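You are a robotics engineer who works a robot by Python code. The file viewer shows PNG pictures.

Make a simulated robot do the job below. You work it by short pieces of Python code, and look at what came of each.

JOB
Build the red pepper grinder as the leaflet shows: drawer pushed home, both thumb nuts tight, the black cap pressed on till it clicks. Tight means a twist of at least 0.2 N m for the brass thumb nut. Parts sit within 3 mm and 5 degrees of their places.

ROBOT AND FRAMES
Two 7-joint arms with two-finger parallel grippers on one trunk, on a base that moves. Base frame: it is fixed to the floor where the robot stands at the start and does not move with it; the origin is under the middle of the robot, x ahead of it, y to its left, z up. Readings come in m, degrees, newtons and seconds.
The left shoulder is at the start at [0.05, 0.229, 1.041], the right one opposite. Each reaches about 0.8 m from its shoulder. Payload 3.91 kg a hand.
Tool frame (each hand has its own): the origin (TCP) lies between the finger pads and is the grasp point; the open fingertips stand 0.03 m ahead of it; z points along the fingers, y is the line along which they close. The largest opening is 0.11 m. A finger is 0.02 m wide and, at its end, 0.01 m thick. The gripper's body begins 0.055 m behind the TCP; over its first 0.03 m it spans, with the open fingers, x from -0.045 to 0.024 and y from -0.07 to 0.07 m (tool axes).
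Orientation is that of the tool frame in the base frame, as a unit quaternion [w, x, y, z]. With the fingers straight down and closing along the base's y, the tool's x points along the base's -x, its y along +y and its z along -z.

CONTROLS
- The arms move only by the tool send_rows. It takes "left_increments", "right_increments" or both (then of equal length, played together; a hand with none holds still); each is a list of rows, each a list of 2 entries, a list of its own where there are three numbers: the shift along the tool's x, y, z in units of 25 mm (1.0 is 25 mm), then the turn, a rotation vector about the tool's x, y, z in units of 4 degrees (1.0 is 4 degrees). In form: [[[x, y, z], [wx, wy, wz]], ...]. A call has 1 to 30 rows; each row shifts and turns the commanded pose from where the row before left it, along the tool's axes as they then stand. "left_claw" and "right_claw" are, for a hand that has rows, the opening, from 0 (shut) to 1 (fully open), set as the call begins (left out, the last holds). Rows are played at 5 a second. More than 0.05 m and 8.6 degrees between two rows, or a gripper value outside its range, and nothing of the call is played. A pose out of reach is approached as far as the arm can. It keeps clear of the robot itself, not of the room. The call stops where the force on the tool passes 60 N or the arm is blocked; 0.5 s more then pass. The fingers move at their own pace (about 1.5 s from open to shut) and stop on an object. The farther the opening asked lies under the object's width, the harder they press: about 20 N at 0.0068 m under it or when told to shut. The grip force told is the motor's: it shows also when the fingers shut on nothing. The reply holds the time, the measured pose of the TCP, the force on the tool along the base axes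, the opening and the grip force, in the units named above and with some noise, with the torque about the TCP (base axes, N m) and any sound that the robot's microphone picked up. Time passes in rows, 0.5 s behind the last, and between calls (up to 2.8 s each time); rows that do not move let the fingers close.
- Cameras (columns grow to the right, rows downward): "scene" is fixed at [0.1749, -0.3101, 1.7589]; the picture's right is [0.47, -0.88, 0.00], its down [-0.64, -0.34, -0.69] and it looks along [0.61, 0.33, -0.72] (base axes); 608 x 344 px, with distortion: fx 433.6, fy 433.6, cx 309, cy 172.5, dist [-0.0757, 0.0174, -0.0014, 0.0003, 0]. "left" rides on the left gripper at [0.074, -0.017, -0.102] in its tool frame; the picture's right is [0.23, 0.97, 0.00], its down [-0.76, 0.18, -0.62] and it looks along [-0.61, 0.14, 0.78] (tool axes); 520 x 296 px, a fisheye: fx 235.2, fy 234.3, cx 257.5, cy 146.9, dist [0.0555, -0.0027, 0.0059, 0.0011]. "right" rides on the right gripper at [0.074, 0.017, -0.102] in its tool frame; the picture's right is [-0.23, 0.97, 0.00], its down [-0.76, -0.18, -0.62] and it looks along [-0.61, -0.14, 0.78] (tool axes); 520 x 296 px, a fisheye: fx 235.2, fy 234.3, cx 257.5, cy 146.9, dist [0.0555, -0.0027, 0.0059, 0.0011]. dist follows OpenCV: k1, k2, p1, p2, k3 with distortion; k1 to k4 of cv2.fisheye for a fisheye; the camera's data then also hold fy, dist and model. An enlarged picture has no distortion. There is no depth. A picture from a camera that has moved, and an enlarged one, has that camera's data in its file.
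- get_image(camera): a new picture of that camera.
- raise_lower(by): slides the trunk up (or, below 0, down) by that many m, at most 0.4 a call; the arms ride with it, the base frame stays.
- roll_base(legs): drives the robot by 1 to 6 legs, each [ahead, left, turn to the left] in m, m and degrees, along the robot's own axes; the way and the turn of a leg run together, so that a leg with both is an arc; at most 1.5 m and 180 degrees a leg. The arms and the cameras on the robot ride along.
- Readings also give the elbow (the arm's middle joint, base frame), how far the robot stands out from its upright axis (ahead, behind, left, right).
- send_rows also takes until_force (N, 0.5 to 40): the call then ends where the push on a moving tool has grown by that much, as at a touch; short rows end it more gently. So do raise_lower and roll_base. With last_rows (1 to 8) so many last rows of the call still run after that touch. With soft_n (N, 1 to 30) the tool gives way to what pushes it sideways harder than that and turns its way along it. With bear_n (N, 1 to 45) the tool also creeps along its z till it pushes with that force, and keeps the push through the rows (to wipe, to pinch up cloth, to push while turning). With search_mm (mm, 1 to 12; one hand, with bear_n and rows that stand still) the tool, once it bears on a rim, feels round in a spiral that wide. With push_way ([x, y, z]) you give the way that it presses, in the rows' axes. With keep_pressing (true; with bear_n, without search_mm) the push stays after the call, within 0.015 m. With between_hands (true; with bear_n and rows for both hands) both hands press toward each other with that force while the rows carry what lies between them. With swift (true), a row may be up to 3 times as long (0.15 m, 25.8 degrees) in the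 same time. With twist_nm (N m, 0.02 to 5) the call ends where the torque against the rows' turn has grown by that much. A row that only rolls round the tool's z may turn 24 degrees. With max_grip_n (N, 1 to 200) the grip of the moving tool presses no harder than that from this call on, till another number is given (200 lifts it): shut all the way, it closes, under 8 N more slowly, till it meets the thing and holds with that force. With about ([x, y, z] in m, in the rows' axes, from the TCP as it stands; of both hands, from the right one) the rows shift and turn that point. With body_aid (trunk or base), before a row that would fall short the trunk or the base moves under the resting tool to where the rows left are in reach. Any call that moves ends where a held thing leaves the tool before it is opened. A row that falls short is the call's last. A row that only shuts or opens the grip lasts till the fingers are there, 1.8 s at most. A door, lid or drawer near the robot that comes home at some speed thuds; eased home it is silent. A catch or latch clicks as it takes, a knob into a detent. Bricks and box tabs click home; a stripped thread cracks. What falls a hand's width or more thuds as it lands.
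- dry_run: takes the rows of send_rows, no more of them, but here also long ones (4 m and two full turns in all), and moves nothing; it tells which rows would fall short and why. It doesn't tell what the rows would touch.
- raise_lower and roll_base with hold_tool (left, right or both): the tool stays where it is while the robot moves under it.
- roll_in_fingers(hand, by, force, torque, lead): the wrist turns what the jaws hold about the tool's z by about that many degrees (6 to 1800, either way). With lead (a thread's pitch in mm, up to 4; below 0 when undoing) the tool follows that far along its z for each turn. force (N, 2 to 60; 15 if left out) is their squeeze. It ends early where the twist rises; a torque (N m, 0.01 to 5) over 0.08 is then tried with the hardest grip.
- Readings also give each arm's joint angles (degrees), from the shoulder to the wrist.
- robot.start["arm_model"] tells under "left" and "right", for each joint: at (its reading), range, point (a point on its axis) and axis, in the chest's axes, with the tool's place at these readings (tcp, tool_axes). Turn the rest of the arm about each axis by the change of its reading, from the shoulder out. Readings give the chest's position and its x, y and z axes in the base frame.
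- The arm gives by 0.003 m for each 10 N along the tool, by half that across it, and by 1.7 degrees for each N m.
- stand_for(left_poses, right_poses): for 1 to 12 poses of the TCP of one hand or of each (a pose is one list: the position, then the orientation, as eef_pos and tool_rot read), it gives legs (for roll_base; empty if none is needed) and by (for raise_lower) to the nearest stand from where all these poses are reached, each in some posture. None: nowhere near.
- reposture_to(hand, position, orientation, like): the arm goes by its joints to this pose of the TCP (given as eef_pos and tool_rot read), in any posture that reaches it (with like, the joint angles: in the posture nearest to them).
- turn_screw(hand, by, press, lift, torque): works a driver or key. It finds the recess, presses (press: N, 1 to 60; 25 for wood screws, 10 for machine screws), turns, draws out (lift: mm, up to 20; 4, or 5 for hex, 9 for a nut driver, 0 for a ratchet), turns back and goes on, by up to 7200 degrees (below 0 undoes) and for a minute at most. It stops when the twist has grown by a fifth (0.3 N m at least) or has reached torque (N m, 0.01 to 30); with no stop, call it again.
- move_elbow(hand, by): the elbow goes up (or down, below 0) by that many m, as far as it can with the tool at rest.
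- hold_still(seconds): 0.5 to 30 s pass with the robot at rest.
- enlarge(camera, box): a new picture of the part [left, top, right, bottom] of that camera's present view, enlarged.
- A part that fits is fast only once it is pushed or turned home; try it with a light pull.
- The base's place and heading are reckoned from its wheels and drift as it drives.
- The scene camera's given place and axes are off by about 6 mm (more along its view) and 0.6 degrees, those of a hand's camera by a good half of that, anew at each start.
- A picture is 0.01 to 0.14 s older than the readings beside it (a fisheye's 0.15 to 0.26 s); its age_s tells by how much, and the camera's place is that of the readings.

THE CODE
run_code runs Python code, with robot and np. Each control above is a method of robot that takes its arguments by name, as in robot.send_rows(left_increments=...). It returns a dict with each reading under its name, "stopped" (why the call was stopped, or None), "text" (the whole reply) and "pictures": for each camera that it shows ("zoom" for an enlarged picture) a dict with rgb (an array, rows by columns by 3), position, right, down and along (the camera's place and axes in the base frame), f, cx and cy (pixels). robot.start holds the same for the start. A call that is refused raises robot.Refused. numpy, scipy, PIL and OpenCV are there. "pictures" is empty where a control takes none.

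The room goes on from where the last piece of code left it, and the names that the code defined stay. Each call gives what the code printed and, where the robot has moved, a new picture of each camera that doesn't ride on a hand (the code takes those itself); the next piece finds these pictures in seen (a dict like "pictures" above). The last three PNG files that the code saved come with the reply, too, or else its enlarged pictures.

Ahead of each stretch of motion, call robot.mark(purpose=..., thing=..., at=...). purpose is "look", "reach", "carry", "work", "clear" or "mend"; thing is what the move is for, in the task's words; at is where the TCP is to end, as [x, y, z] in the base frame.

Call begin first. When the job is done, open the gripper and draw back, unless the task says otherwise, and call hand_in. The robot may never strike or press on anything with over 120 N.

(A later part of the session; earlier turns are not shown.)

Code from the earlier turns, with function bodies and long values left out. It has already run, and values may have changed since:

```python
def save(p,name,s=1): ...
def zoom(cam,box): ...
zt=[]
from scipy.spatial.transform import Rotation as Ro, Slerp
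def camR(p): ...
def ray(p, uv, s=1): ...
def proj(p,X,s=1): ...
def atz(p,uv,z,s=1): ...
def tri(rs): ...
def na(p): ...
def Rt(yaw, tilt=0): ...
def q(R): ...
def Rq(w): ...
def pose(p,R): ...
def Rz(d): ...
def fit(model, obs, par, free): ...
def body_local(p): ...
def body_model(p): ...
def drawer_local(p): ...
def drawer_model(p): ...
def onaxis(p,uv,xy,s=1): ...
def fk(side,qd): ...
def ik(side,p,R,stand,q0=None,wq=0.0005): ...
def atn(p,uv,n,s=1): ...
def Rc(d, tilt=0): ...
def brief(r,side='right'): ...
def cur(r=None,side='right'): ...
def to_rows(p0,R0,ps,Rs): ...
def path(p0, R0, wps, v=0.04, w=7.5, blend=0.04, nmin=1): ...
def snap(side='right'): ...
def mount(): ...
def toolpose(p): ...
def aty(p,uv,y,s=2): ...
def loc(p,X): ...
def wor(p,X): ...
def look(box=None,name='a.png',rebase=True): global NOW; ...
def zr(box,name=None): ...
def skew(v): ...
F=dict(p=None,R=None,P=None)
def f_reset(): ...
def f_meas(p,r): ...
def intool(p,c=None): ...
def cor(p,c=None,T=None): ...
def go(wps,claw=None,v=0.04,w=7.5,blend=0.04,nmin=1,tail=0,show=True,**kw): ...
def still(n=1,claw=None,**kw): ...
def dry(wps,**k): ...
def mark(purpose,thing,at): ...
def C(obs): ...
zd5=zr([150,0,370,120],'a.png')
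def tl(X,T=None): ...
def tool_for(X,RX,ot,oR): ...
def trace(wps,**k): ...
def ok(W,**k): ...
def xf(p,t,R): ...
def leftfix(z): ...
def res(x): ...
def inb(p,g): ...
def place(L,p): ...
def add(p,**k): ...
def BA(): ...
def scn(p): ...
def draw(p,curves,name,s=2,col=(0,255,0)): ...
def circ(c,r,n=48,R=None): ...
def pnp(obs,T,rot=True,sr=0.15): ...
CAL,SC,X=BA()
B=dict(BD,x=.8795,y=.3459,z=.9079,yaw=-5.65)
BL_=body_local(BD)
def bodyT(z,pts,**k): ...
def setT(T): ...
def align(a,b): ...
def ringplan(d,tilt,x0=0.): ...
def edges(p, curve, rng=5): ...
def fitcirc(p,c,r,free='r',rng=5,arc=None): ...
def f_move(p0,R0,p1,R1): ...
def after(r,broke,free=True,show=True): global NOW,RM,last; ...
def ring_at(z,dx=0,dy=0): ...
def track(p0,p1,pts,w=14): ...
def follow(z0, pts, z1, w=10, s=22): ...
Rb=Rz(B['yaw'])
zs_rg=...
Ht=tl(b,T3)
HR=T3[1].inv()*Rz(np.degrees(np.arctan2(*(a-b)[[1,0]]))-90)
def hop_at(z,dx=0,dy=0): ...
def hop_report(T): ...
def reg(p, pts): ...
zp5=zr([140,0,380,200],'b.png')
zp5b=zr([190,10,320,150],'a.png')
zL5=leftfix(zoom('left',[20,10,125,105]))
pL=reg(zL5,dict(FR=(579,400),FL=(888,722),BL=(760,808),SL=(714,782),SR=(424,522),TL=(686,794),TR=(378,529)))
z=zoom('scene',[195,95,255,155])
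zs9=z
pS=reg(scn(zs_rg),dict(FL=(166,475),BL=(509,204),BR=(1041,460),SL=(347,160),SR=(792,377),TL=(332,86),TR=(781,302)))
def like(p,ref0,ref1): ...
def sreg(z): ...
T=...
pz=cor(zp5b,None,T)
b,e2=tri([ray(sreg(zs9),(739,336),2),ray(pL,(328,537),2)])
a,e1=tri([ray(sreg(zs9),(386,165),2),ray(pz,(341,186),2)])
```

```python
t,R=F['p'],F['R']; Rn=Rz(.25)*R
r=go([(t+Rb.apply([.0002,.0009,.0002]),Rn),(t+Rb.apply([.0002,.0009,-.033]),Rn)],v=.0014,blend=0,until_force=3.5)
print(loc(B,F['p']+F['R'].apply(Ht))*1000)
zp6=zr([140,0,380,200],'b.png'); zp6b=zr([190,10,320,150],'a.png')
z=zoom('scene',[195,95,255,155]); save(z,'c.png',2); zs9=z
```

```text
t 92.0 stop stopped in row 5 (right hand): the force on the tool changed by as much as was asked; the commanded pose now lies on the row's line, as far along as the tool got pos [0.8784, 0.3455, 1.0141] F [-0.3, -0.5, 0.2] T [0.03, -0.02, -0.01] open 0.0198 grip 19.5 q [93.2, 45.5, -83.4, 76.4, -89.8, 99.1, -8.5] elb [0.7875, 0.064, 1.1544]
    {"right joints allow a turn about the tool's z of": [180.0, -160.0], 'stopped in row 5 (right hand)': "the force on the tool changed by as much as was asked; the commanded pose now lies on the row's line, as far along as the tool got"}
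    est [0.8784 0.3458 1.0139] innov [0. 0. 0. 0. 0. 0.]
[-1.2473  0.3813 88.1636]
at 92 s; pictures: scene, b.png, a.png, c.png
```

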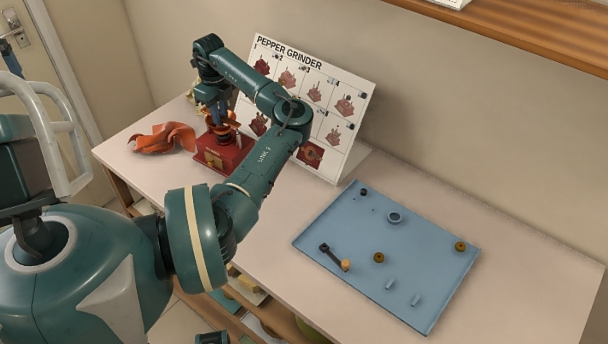

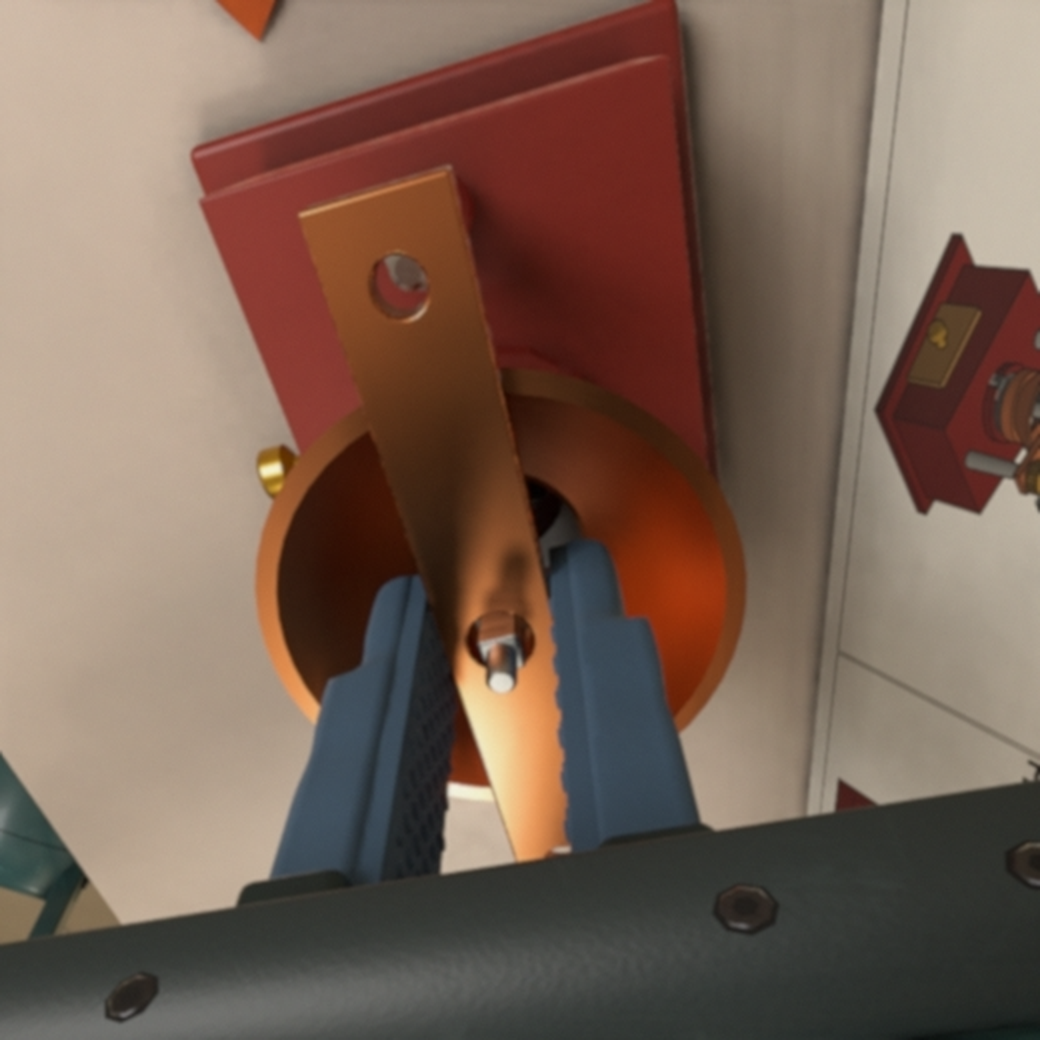

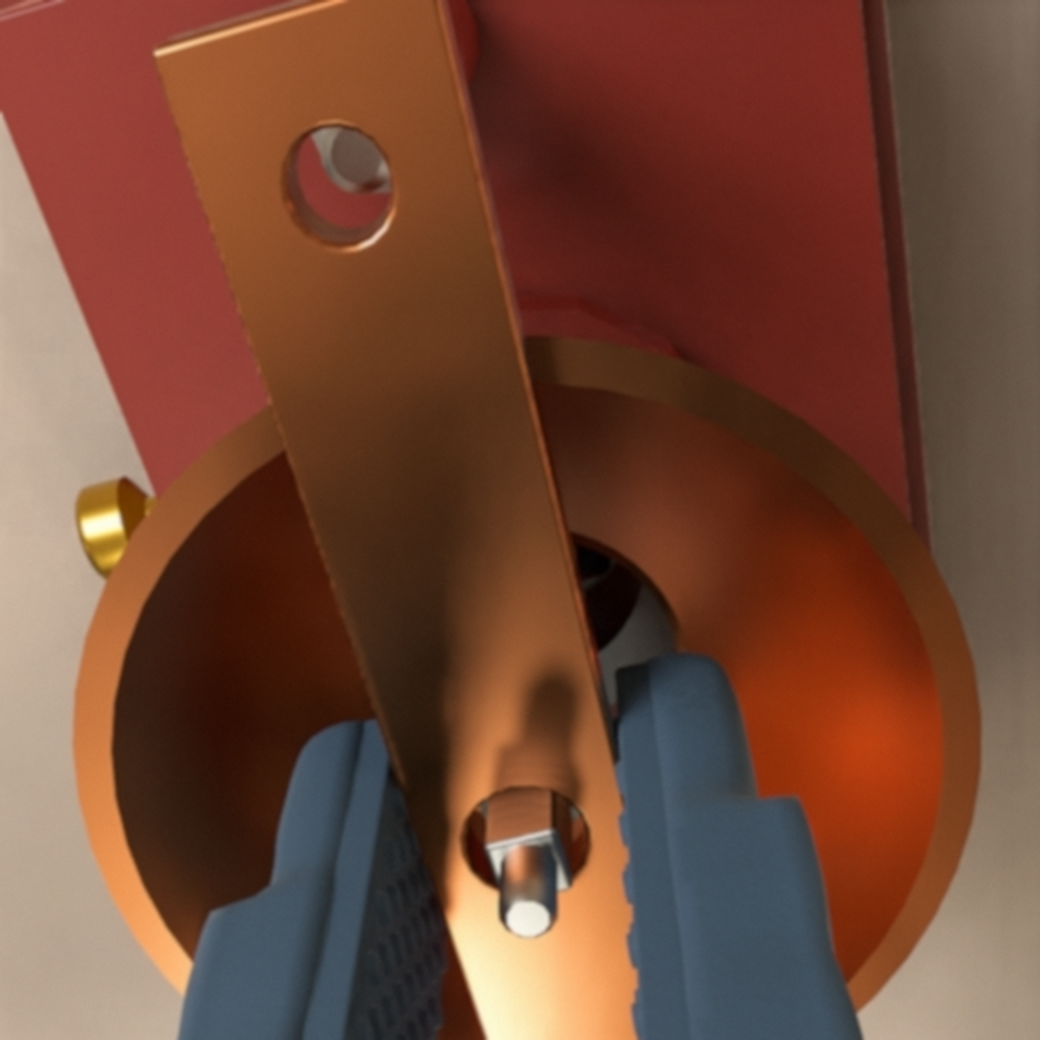

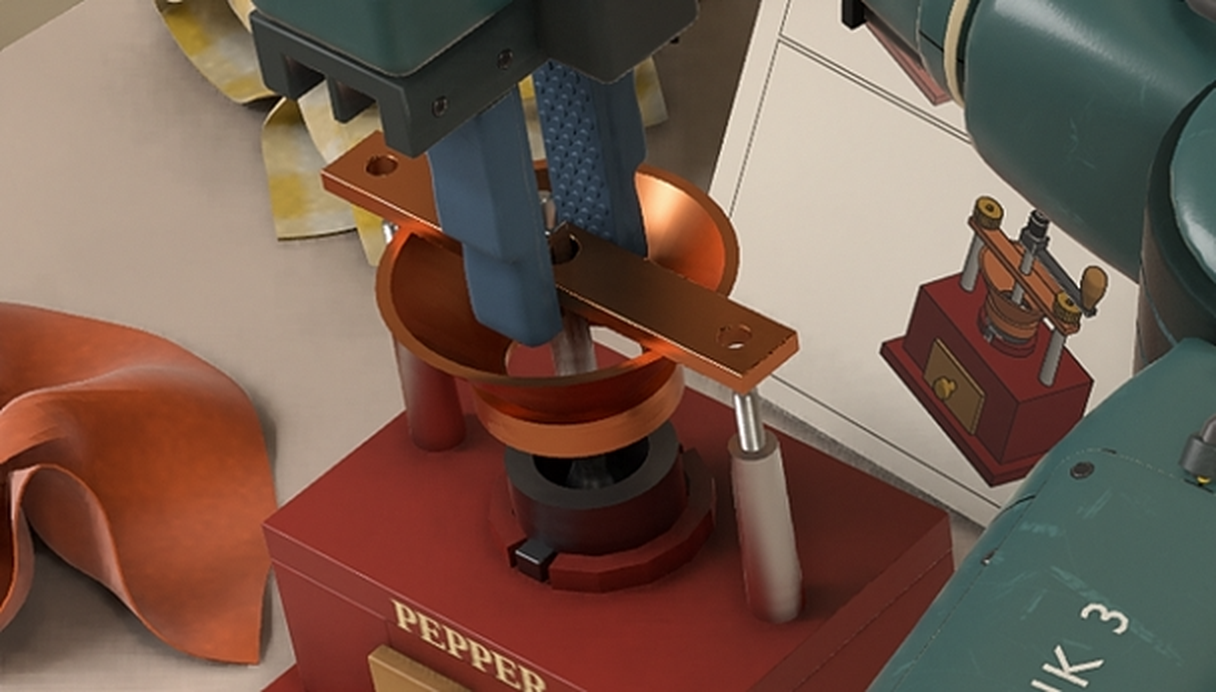

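```python
mark('mend','hopper',F['p']+[0,0,.0018])
r=go([(F['p']+[0,0,.0018],F['R'])],v=.001,blend=0,tail=2)
zp7=zr([140,0,380,200]); zp7b=zr([190,10,320,150],'a.png')
z=zoom('scene',[195,95,255,155]); save(z,'c.png',2); zs9=z
zL6=leftfix(zoom('left',[35,30,105,100])); save(zL6,'b.png',2)
```

```text
t 93.1 stop None pos [0.8805, 0.3449, 1.0146] F [-0.9, -1.3, -0.6] T [-0.01, 0.0, 0.0] open 0.0198 grip 19.6 q [93.4, 45.6, -83.3, 76.3, -89.7, 99.4, -8.6] elb [0.7868, 0.0629, 1.1523]
    {'left_mean force': [-0.24, 0.36, 0.19], 'right_mean force': [-0.31, -0.16, -0.83], "right joints allow a turn about the tool's z of": [180.0, -160.0]}
    est [0.8787 0.3452 1.0152] innov [ 0.78 -1.23 -1.02 -0.    0.06 -0.06]
at 93 s; pictures: scene, a.png, c.png, b.png
```

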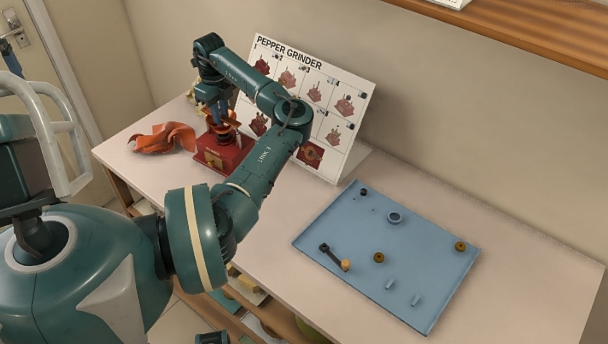

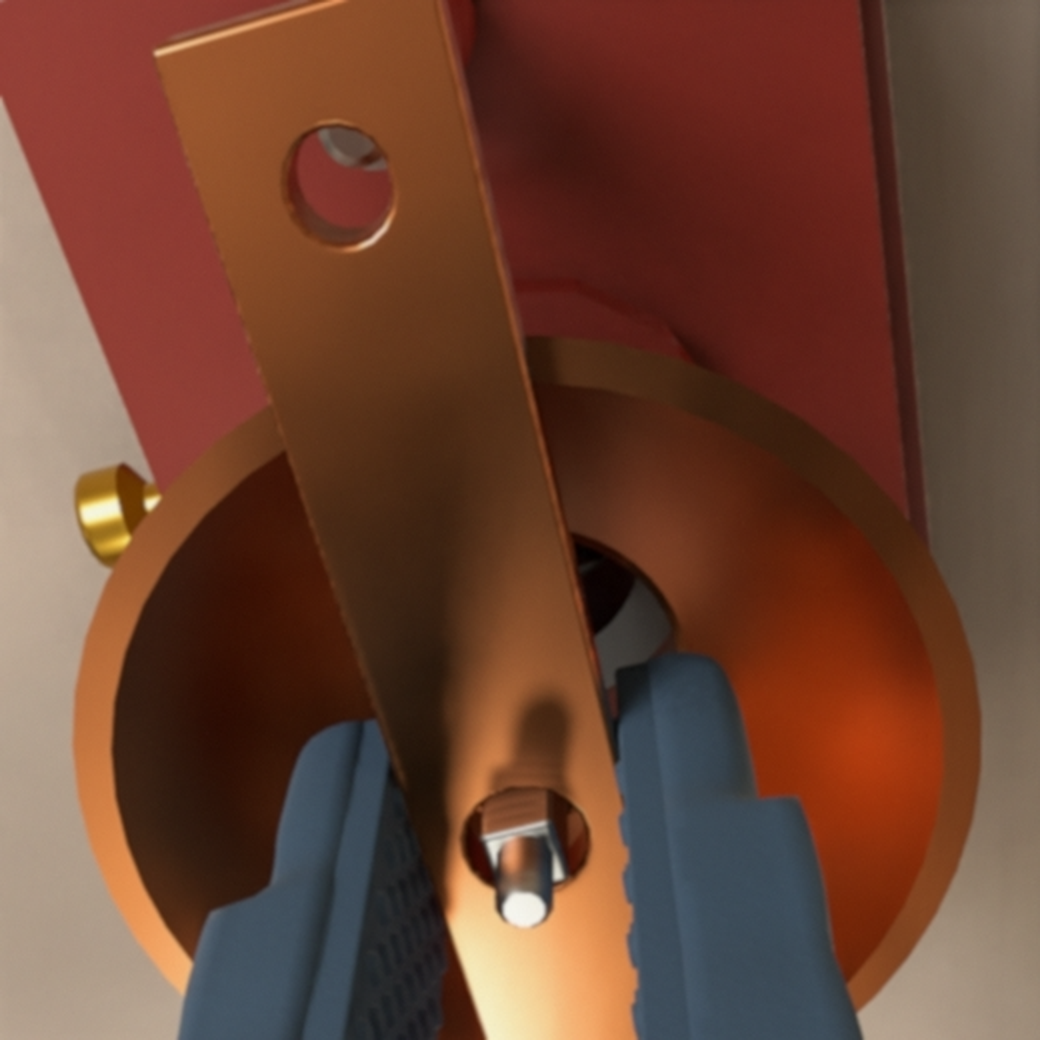

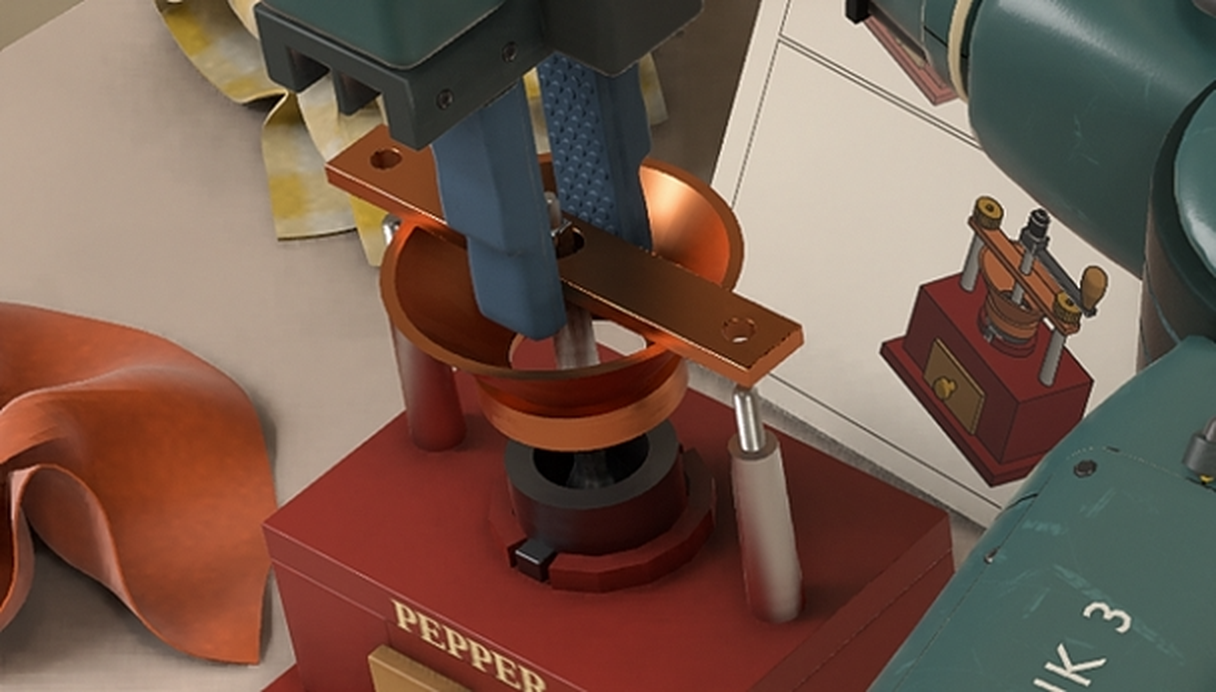

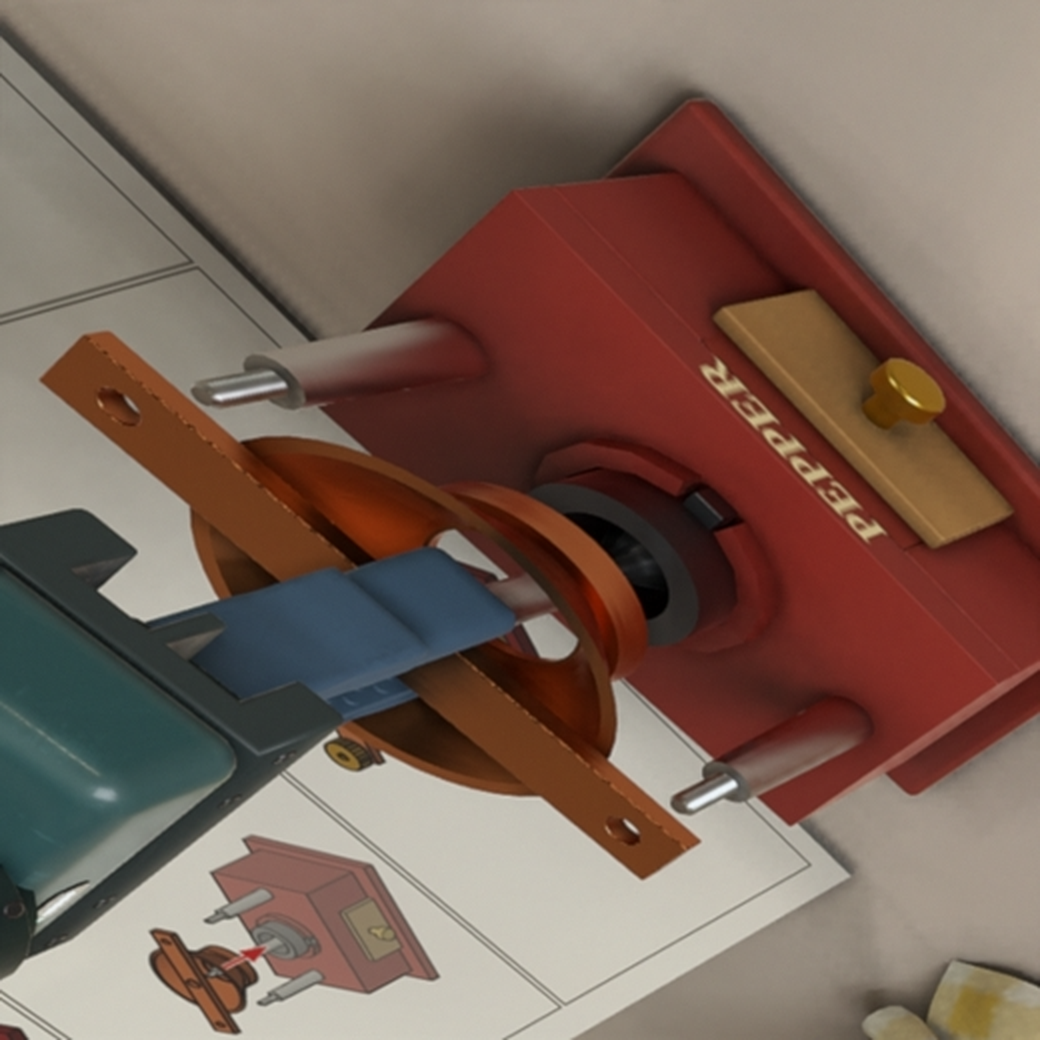

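```python
LP=dict(FR=(512,190),FL=(997,683),BL=(792,826),SL=(723,782),SR=(269,381),TL=(678,804),TR=(201,394))
pL=reg(zL6,LP); zLref=zL6
def lreg(z): return like(z,zLref,pL)
hs=dict(L=(386,158),R=(739,329)); hl=dict(L=(623,830),R=(117,406)); zs_ref=zs9
def hop_far(zs,zl):
    a=follow(zs_ref,hs,zs,w=9,s=25); b=follow(zLref,hl,zl,w=12,s=30)
    Q={k:loc(B,tri([ray(sreg(zs),a[k],2),ray(lreg(zl),b[k],2)])[0])*1000 for k in 'LR' if k in a and k in b}; print('far',Q); return Q
hop_far(zs9,zL6)
def hop_meas():
    global zq,zs9,zL6
    zq=zr([190,10,320,150],'a.png'); zs9=zoom('scene',[195,95,255,155]); zL6=leftfix(zoom('left',[35,30,105,100]))
    Q=hop_far(zs9,zL6); uv=follow(zp7b,dict(tip=(524,908)),zq,w=12,s=25)
    if len(Q)==2 and uv:
        h=(Q['L'][2]+Q['R'][2])/2000; o,d=ray(intool(zq),uv['tip'],2); o=HR.inv().apply(o-Ht); d=HR.inv().apply(d); print('tip from hole',(o+d*(.1017-h-o[2])/d[2])*1000)
hop_meas()
r=go([(F['p']+Rb.apply([0,.0008,-.0003]),F['R'])],v=.0005,blend=0,tail=2)
hop_meas()
```

```text
reg [ 1.45  3.08 -2.81  0.09 -0.1  -0.72] 1.49
far {'L': array([ 0.9799, 55.4678, 87.6831]), 'R': array([  0.3581, -56.8579,  87.7981])}
far {'L': array([ 0.9799, 55.4678, 87.6831]), 'R': array([  0.3581, -56.8579,  87.7981])}
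tip from hole [ 0.5881  2.0699 13.9594]
t 94.2 stop None pos [0.8795, 0.3459, 1.0134] F [-0.7, 0.0, -1.1] T [0.0, -0.03, 0.03] open 0.0198 grip 20.4 q [93.3, 45.3, -83.3, 75.9, -89.8, 99.2, -8.8] elb [0.7858, 0.0645, 1.1531]
    {'left_mean force': [0.06, 0.04, -0.38], 'right_mean force': [-0.19, -0.02, -1.23], "right joints allow a turn about the tool's z of": [180.0, -160.0]}
    est [0.8792 0.3457 1.0143] innov [ 1.06 -0.94 -1.69 -0.02  0.03 -0.02]
far {'L': array([ 1.4993, 56.7789, 86.859 ]), 'R': array([  1.0365, -55.2335,  86.8947])}
tip from hole [-0.0644  0.5055 14.8231]
at 94 s; pictures: scene, a.png
```

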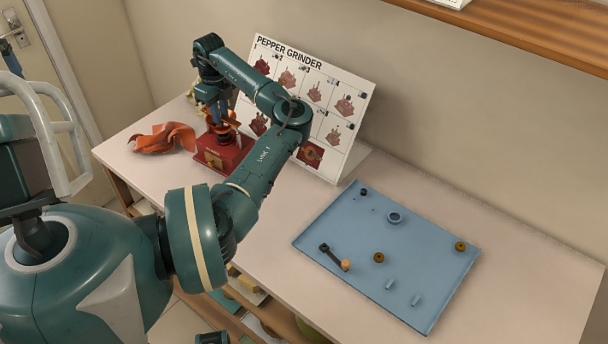

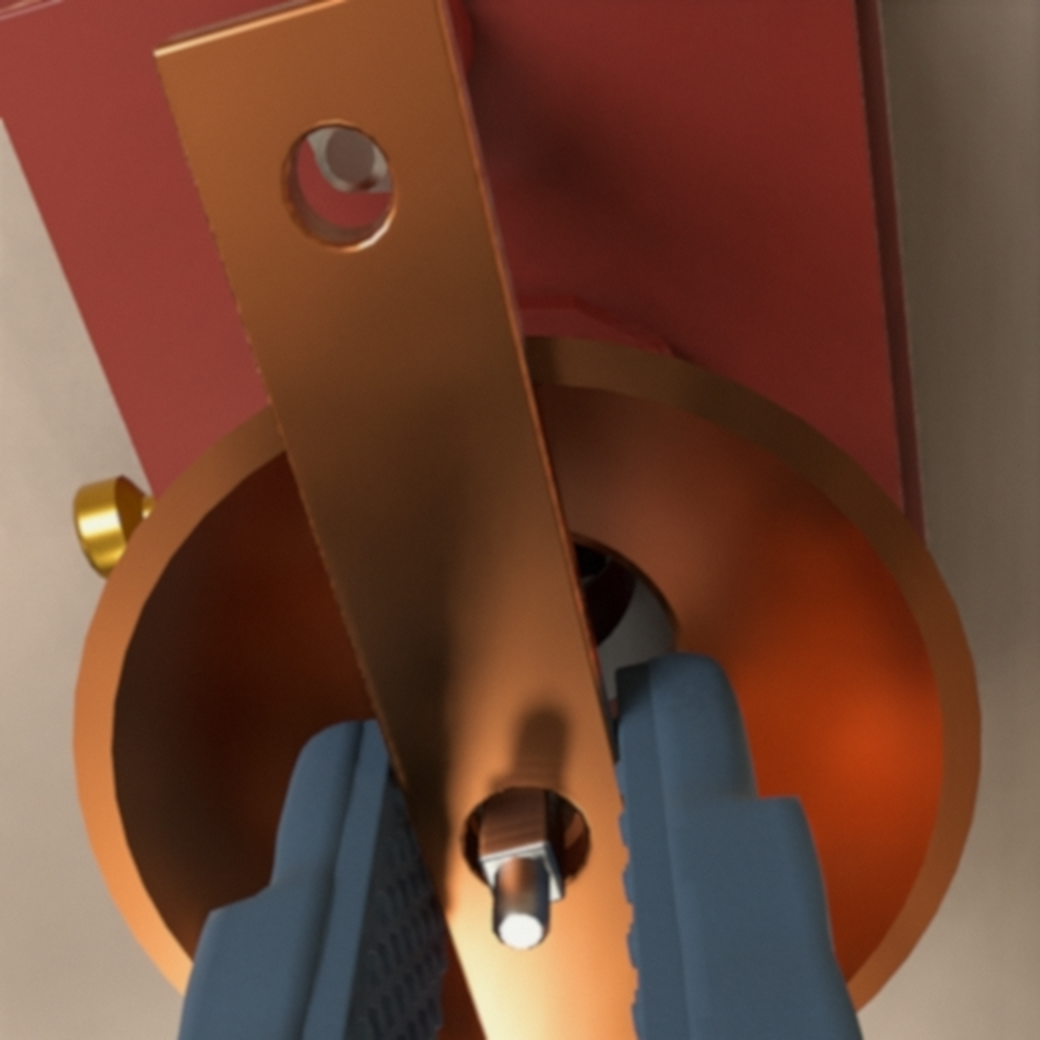

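```python
mark('carry','hopper',hop_at(.0585)[0])
t,R=F['p'],F['R']; Rn=Rz(.15)*R
r=go([(t+Rb.apply([-.0001,0,-.004]),R),(t+Rb.apply([-.0005,-.0003,-.008]),Rn),(t+Rb.apply([-.0005,-.0003,-.032]),Rn)],v=.0015,blend=0,until_force=3.5)
print(loc(B,F['p']+F['R'].apply(Ht))*1000)
zq=zr([190,10,320,150],'a.png'); zs9=zoom('scene',[195,95,255,155]); save(zs9,'b.png',2); zL6=leftfix(zoom('left',[35,30,105,100])); save(zL6,'c.png',2)
```

```text
t 99.5 stop stopped in row 24 (right hand): the force on the tool changed by as much as was asked; the commanded pose now lies on the row's line, as far along as the tool got pos [0.8804, 0.3458, 0.985] F [-0.1, 0.1, -0.3] T [0.01, -0.02, -0.03] open 0.0198 grip 19.7 q [90.4, 45.9, -84.0, 77.0, -91.0, 96.1, -9.0] elb [0.7869, 0.0601, 1.1414]
    {"right joints allow a turn about the tool's z of": [180.0, -160.0], 'stopped in row 24 (right hand)': "the force on the tool changed by as much as was asked; the commanded pose now lies on the row's line, as far along as the tool got"}
    est [0.88   0.3463 0.9845] innov [0. 0. 0. 0. 0. 0.]
[ 0.3732  0.964  58.7153]
at 100 s; pictures: scene, a.png, b.png, c.png
```

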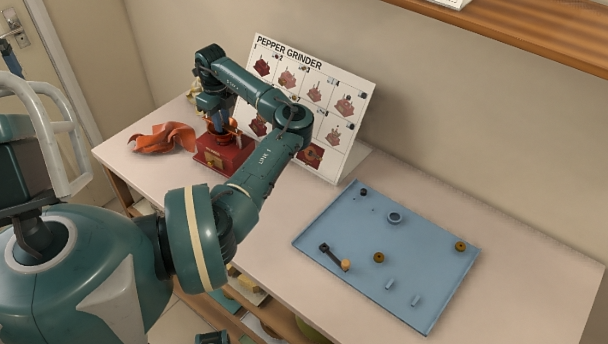

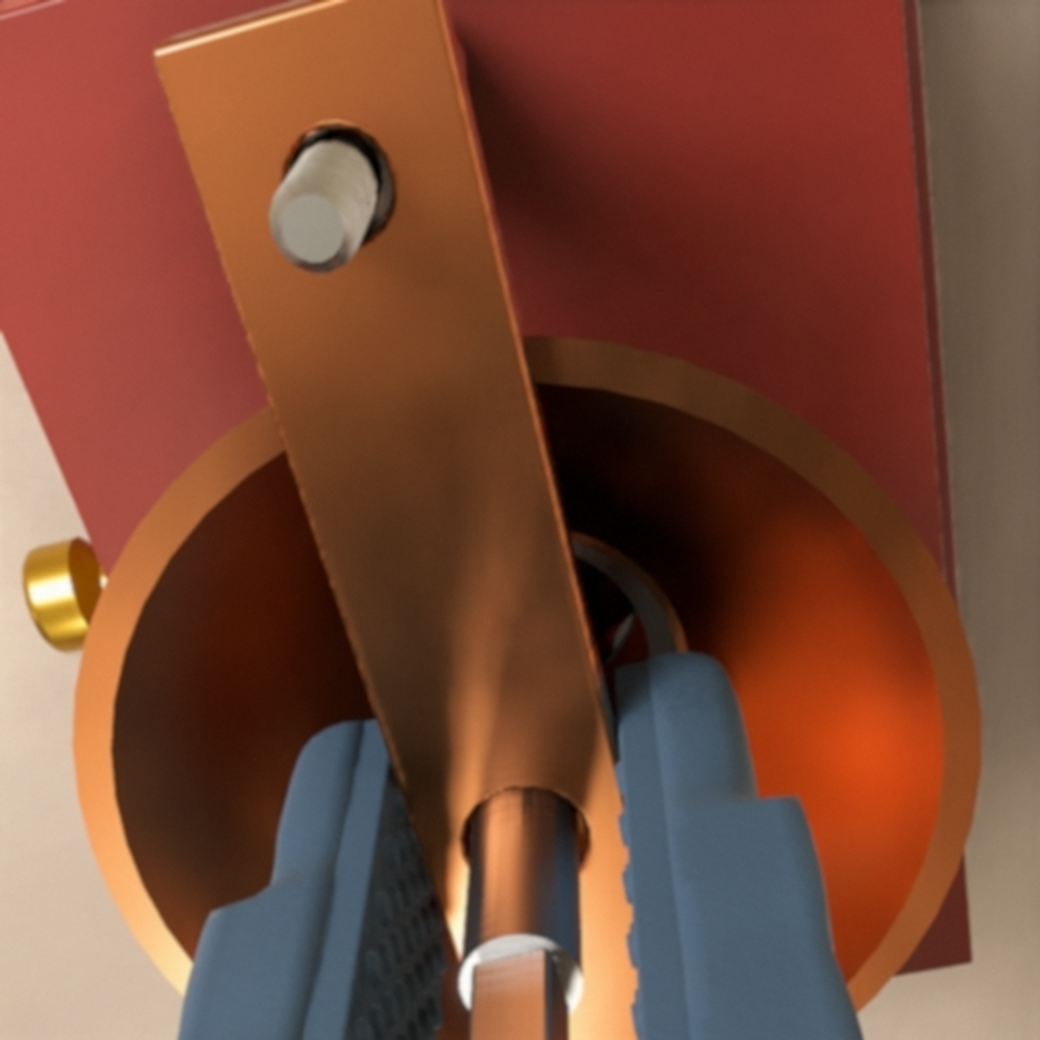

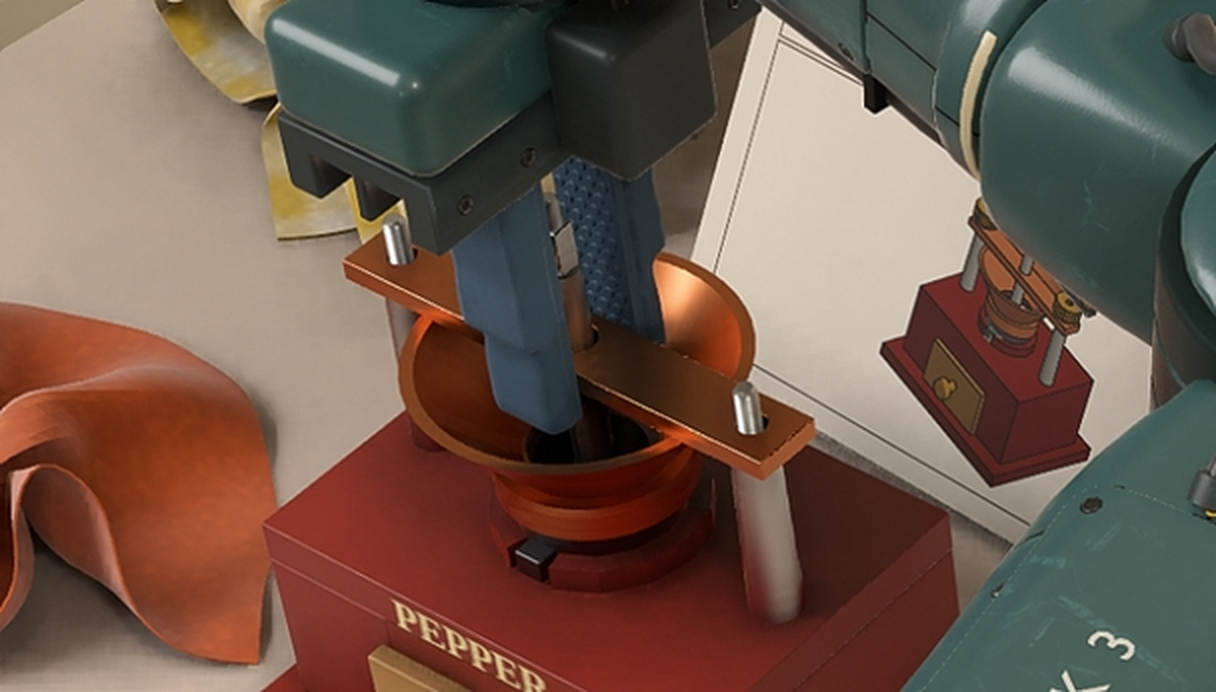

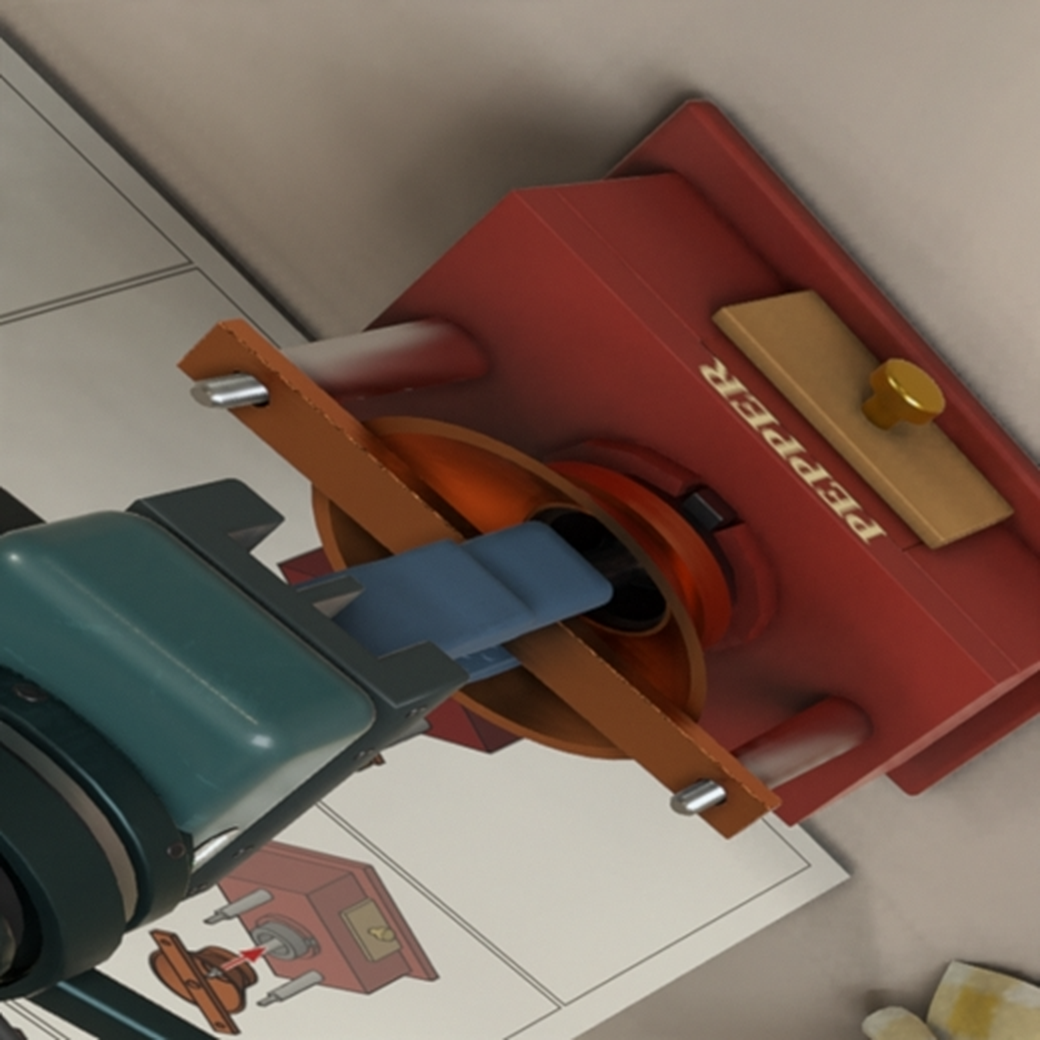

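```python
t,R=F['p'],F['R']
mark('clear','hopper',t+[0,0,.075])
r=still(1,claw=0.29)
def leave(W,nfirst,claw,thing,at,blend=.02):
    t,R=F['p'],F['R']
    if not ok(W,blend=blend): return False
    rows=path(t,R,W,blend=blend)
    r=robot.send_rows(right_increments=rows[:nfirst])
    if not r['stopped']:
        mark('reach',thing,at)
        r=robot.send_rows(right_increments=rows[nfirst:]+[[[0,0,0],[0,0,0]]],right_claw=claw)
    f_move(t,R,*W[-1]); after(r,bool(r['stopped'])); return True
Rg=Rc(110,0); G=X['nutA']+[0,0,.019]
W=[(t+[0,0,.085],R),([.85,.20,1.06],Rc(90,0)),([.80,-.08,1.0],Rc(104,0)),(G+[0,.005,.07],Rg),(G+[0,0,.03],Rg)]
if leave(W,4,.38,'thumb nut',G):
    zn1=zr([160,20,360,180],'b.png')
    z=zoom('scene',[195,108,255,155]); save(z,'c.png',2); zs_hp=z
```

```text
t 100.1 stop None pos [0.88, 0.3464, 0.9852] F [0.7, 0.8, -0.1] T [0.02, -0.04, -0.01] open 0.0321 grip 0.1 q [90.4, 45.8, -84.0, 76.6, -91.1, 96.1, -9.2] elb [0.7869, 0.0601, 1.1414]
    {'left_mean force': [0.35, 0.03, 0.1], 'right_mean force': [0.12, -0.26, -0.01], "right joints allow a turn about the tool's z of": [180.0, -160.0]}
    est [0.8801 0.3461 0.9844] innov [ 0.21 -0.39 -0.23  0.05  0.07  0.07]
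20 every row is in reach
t 105.0 stop None pos [0.7518, -0.1855, 0.909] F [-0.2, -0.4, 0.3] T [0.02, -0.01, -0.02] open 0.0418 grip 0.1 q [95.0, 140.8, -98.4, 114.2, -95.7, 86.9, -91.5] elb [0.4628, -0.2586, 1.12]
    {"right joints allow a turn about the tool's z of": [270.0, -80.0]}
    est [ 0.7555 -0.1849  0.9097] innov [-4.74 -0.08 -1.05 -0.06  0.25 -0.24]
at 105 s; pictures: scene, b.png, c.png
```

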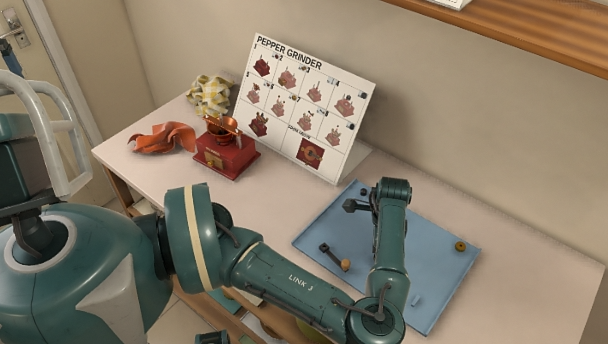

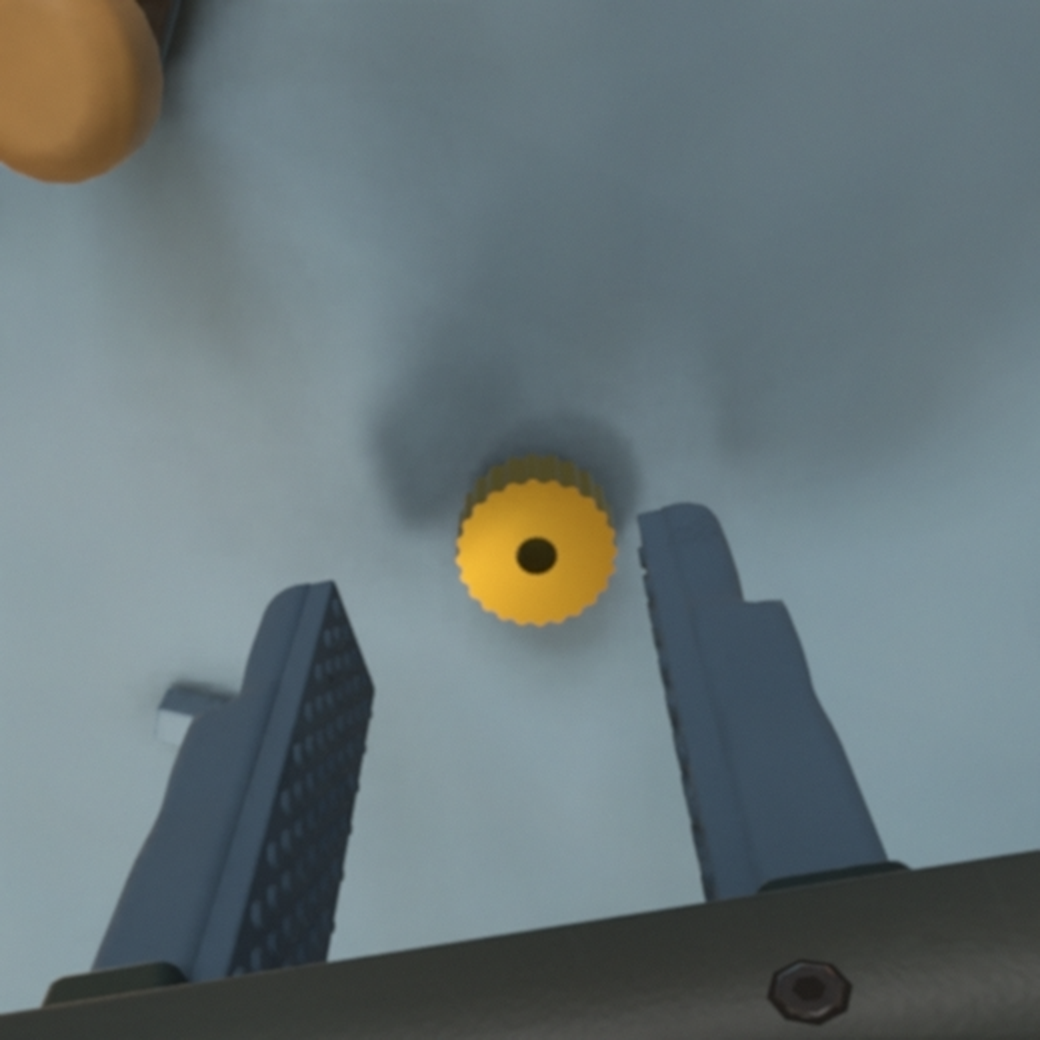

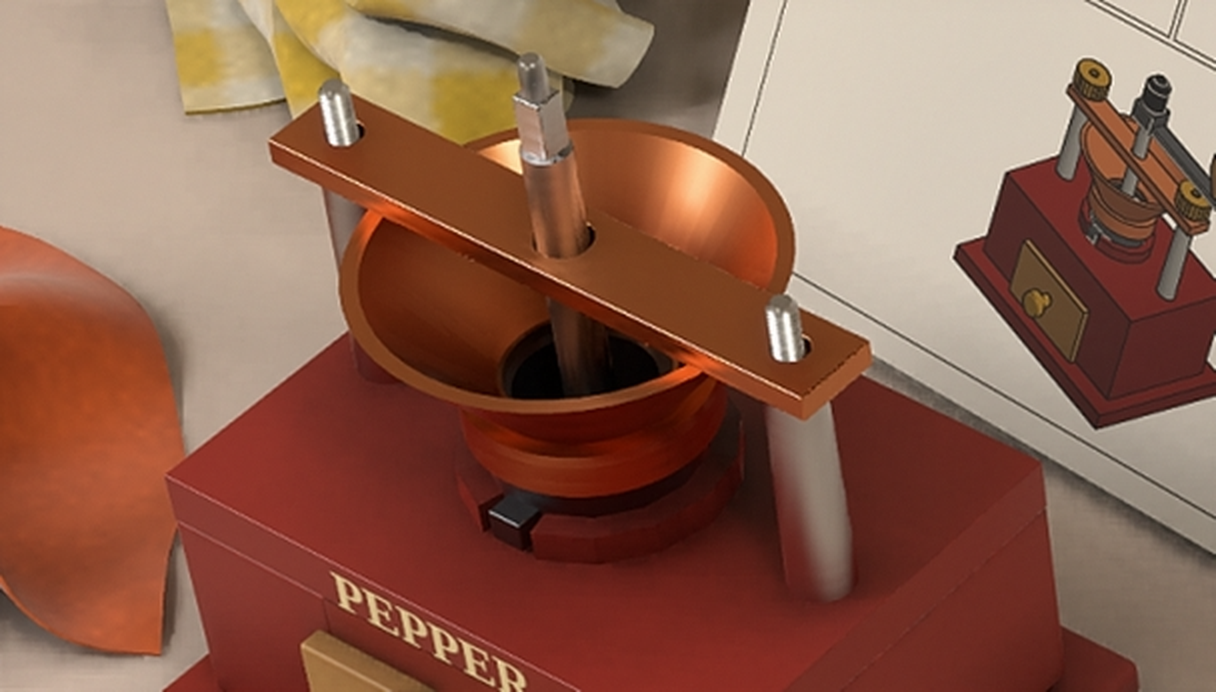

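```python
a=atz(cor(zn1),(537,556),X['nutA'][2],2); print(a,X['nutA'])
G=np.array([a[0]+.001,a[1],X['nutA'][2]+.0195])
W=[(G+[0,0,.02],Rg),(G,Rg)]
if ok(W,v=.008,blend=.002):
    r=go(W,v=.008,blend=.002,tail=1,until_force=3)
    zn2=zr([190,50,330,170],'b.png')
    c,_=fitcirc(cor(zn2),a,.0032,rng=12); print(tl(c)*1000)
```

```text
[ 0.7579 -0.1855  0.8607] [ 0.7568 -0.1851  0.8607]
6 every row is in reach
t 106.8 stop None pos [0.7562, -0.1859, 0.8793] F [0.2, 0.2, -0.8] T [0.0, 0.02, 0.03] open 0.0418 grip 0.0 q [96.4, 139.9, -103.8, 112.6, -98.3, 83.0, -91.5] elb [0.4681, -0.2589, 1.1108]
    {"right joints allow a turn about the tool's z of": [270.0, -80.0]}
    est [ 0.757  -0.1853  0.88  ] innov [-3.19 -0.08 -0.6  -0.06  0.23 -0.21]
circle [ 0.7593 -0.1863  0.8607] r mm 3.3 n 72 med 0.013
[-1.7275  1.8887 19.3102]
at 107 s; pictures: scene, b.png
```

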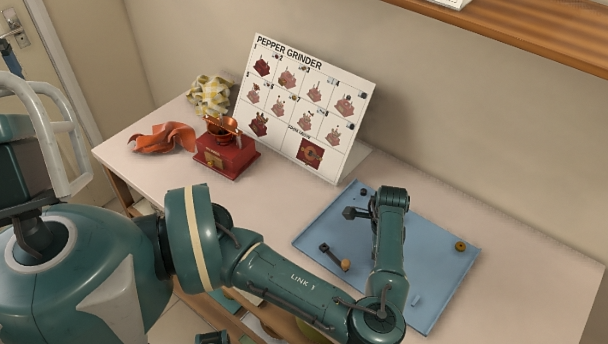

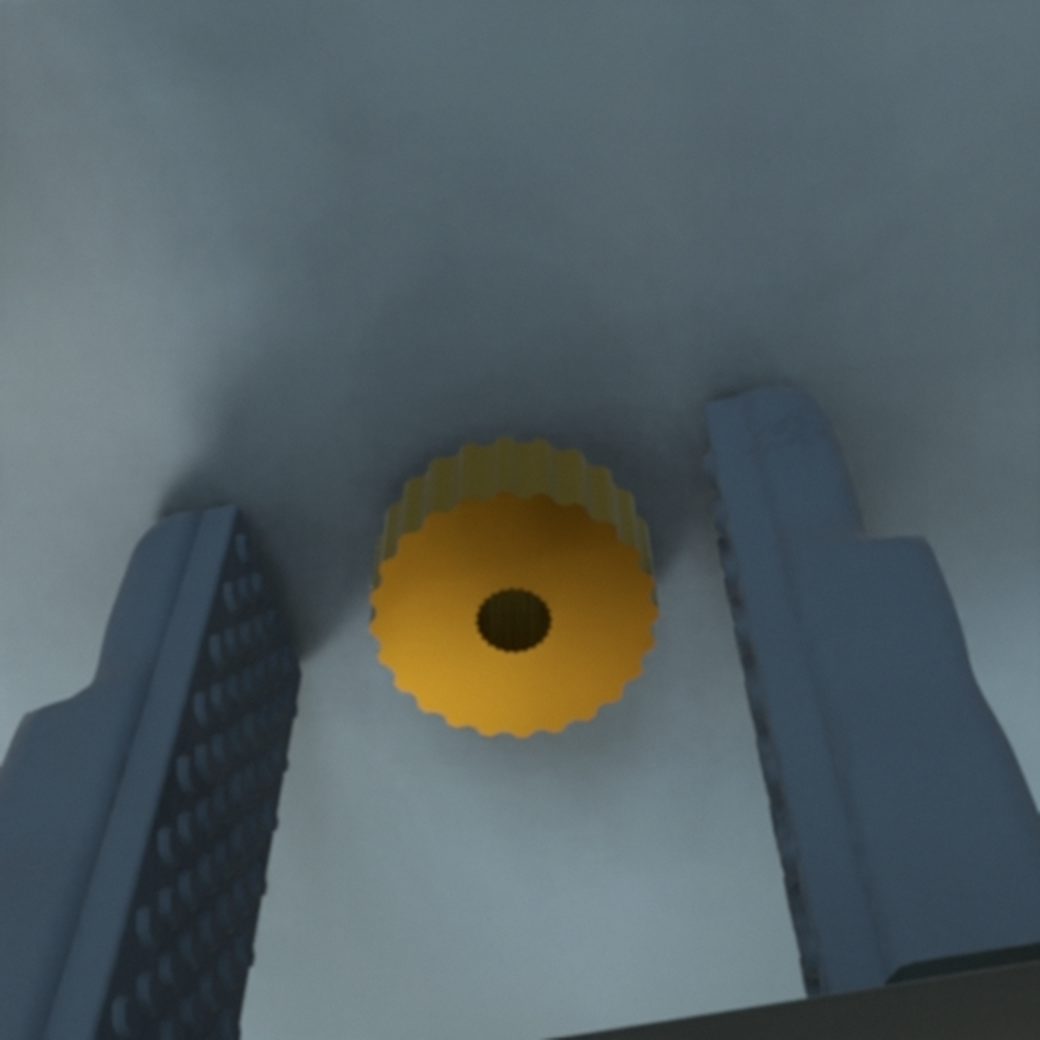

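```python
def nutrim(p,c,rng=4):
    # mean radius of the knurled rim's far half and the bore's centre
    cb,_=fitcirc(p,c,.0033,rng=rng)
    cur_=circ(cb,.0127,360); e,g=edges(p,cur_,rng*1.3); Pp=np.array([atz(p,u,cb[2]) for u in e]); v=Pp-cb; away=v[:,:2]@(cb-p['position'])[:2]>0
    rr=np.linalg.norm(v[:,:2],axis=1)[g&away]; print('  rim',len(rr),np.percentile(rr,[10,50,90]).round(5),rr.mean().round(5)); return cb,rr.mean()
nutrim(scn(zt[1]),X['nutA'],3); nutrim(scn(zt[1]),X['nutB'],3); nutrim(cor(zn1),a); nutrim(cor(zd5),X['nutB']); cb,rm=nutrim(cor(zn2),c,6)
```

```text
circle [ 0.7566 -0.1851  0.8607] r mm 3.29 n 72 med 0.021
  rim 180 [0.0123 0.0125 0.0128] 0.01251
circle [ 0.8804 -0.3517  0.8601] r mm 3.29 n 72 med 0.024
  rim 180 [0.0122 0.0125 0.0127] 0.01251
circle [ 0.7578 -0.1854  0.8607] r mm 3.14 n 72 med 0.011
  rim 179 [0.0122 0.0124 0.0127] 0.01242
circle [ 0.8811 -0.3516  0.8601] r mm 3.28 n 72 med 0.015
  rim 180 [0.0122 0.0125 0.0127] 0.01247
circle [ 0.7593 -0.1863  0.8607] r mm 3.3 n 72 med 0.014
  rim 180 [0.0124 0.0127 0.0129] 0.01265
at 107 s; pictures: none, as the robot has not moved
```

```python
def nut_in_tool(z,guess=(0,0,.0185)):
    p=cor(z); T=z['main']['T']; c,_=fitcirc(p,T[0]+T[1].apply(guess),.0033,rng=12); cb,rm=nutrim(p,c,6)
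    o=p['position']; out=tl(o+(cb-o)*.0125/rm,T); print('nut in tool',out*1000); return out
r=go([(F['p']+F['R'].apply([-.0005,.0015,-.0007]),F['R'])],v=.003,claw=0.0,tail=3)
zn3=zr([190,50,330,170],'b.png'); Nt=nut_in_tool(zn3)
```

```text
t 108.4 stop None pos [0.7589, -0.1858, 0.88] F [0.2, 0.5, 0.3] T [0.02, 0.0, 0.01] open 0.0229 grip 20.0 q [96.4, 139.3, -103.8, 111.9, -98.2, 82.9, -91.6] elb [0.4698, -0.261, 1.1079]
    {'left_mean force': [0.03, 0.05, 0.23], 'right_mean force': [0.02, 0.19, 0.1], "right joints allow a turn about the tool's z of": [270.0, -80.0]}
    est [ 0.7586 -0.1855  0.8806] innov [ 0.36 -0.82 -0.67 -0.13  0.1  -0.09]
circle [ 0.7587 -0.186   0.8621] r mm 3.29 n 72 med 0.016
circle [ 0.7587 -0.186   0.8621] r mm 3.29 n 72 med 0.016
  rim 175 [0.0116 0.0124 0.0129] 0.01239
nut in tool [-1.103  -0.2631 19.5906]
at 108 s; pictures: scene, b.png
```

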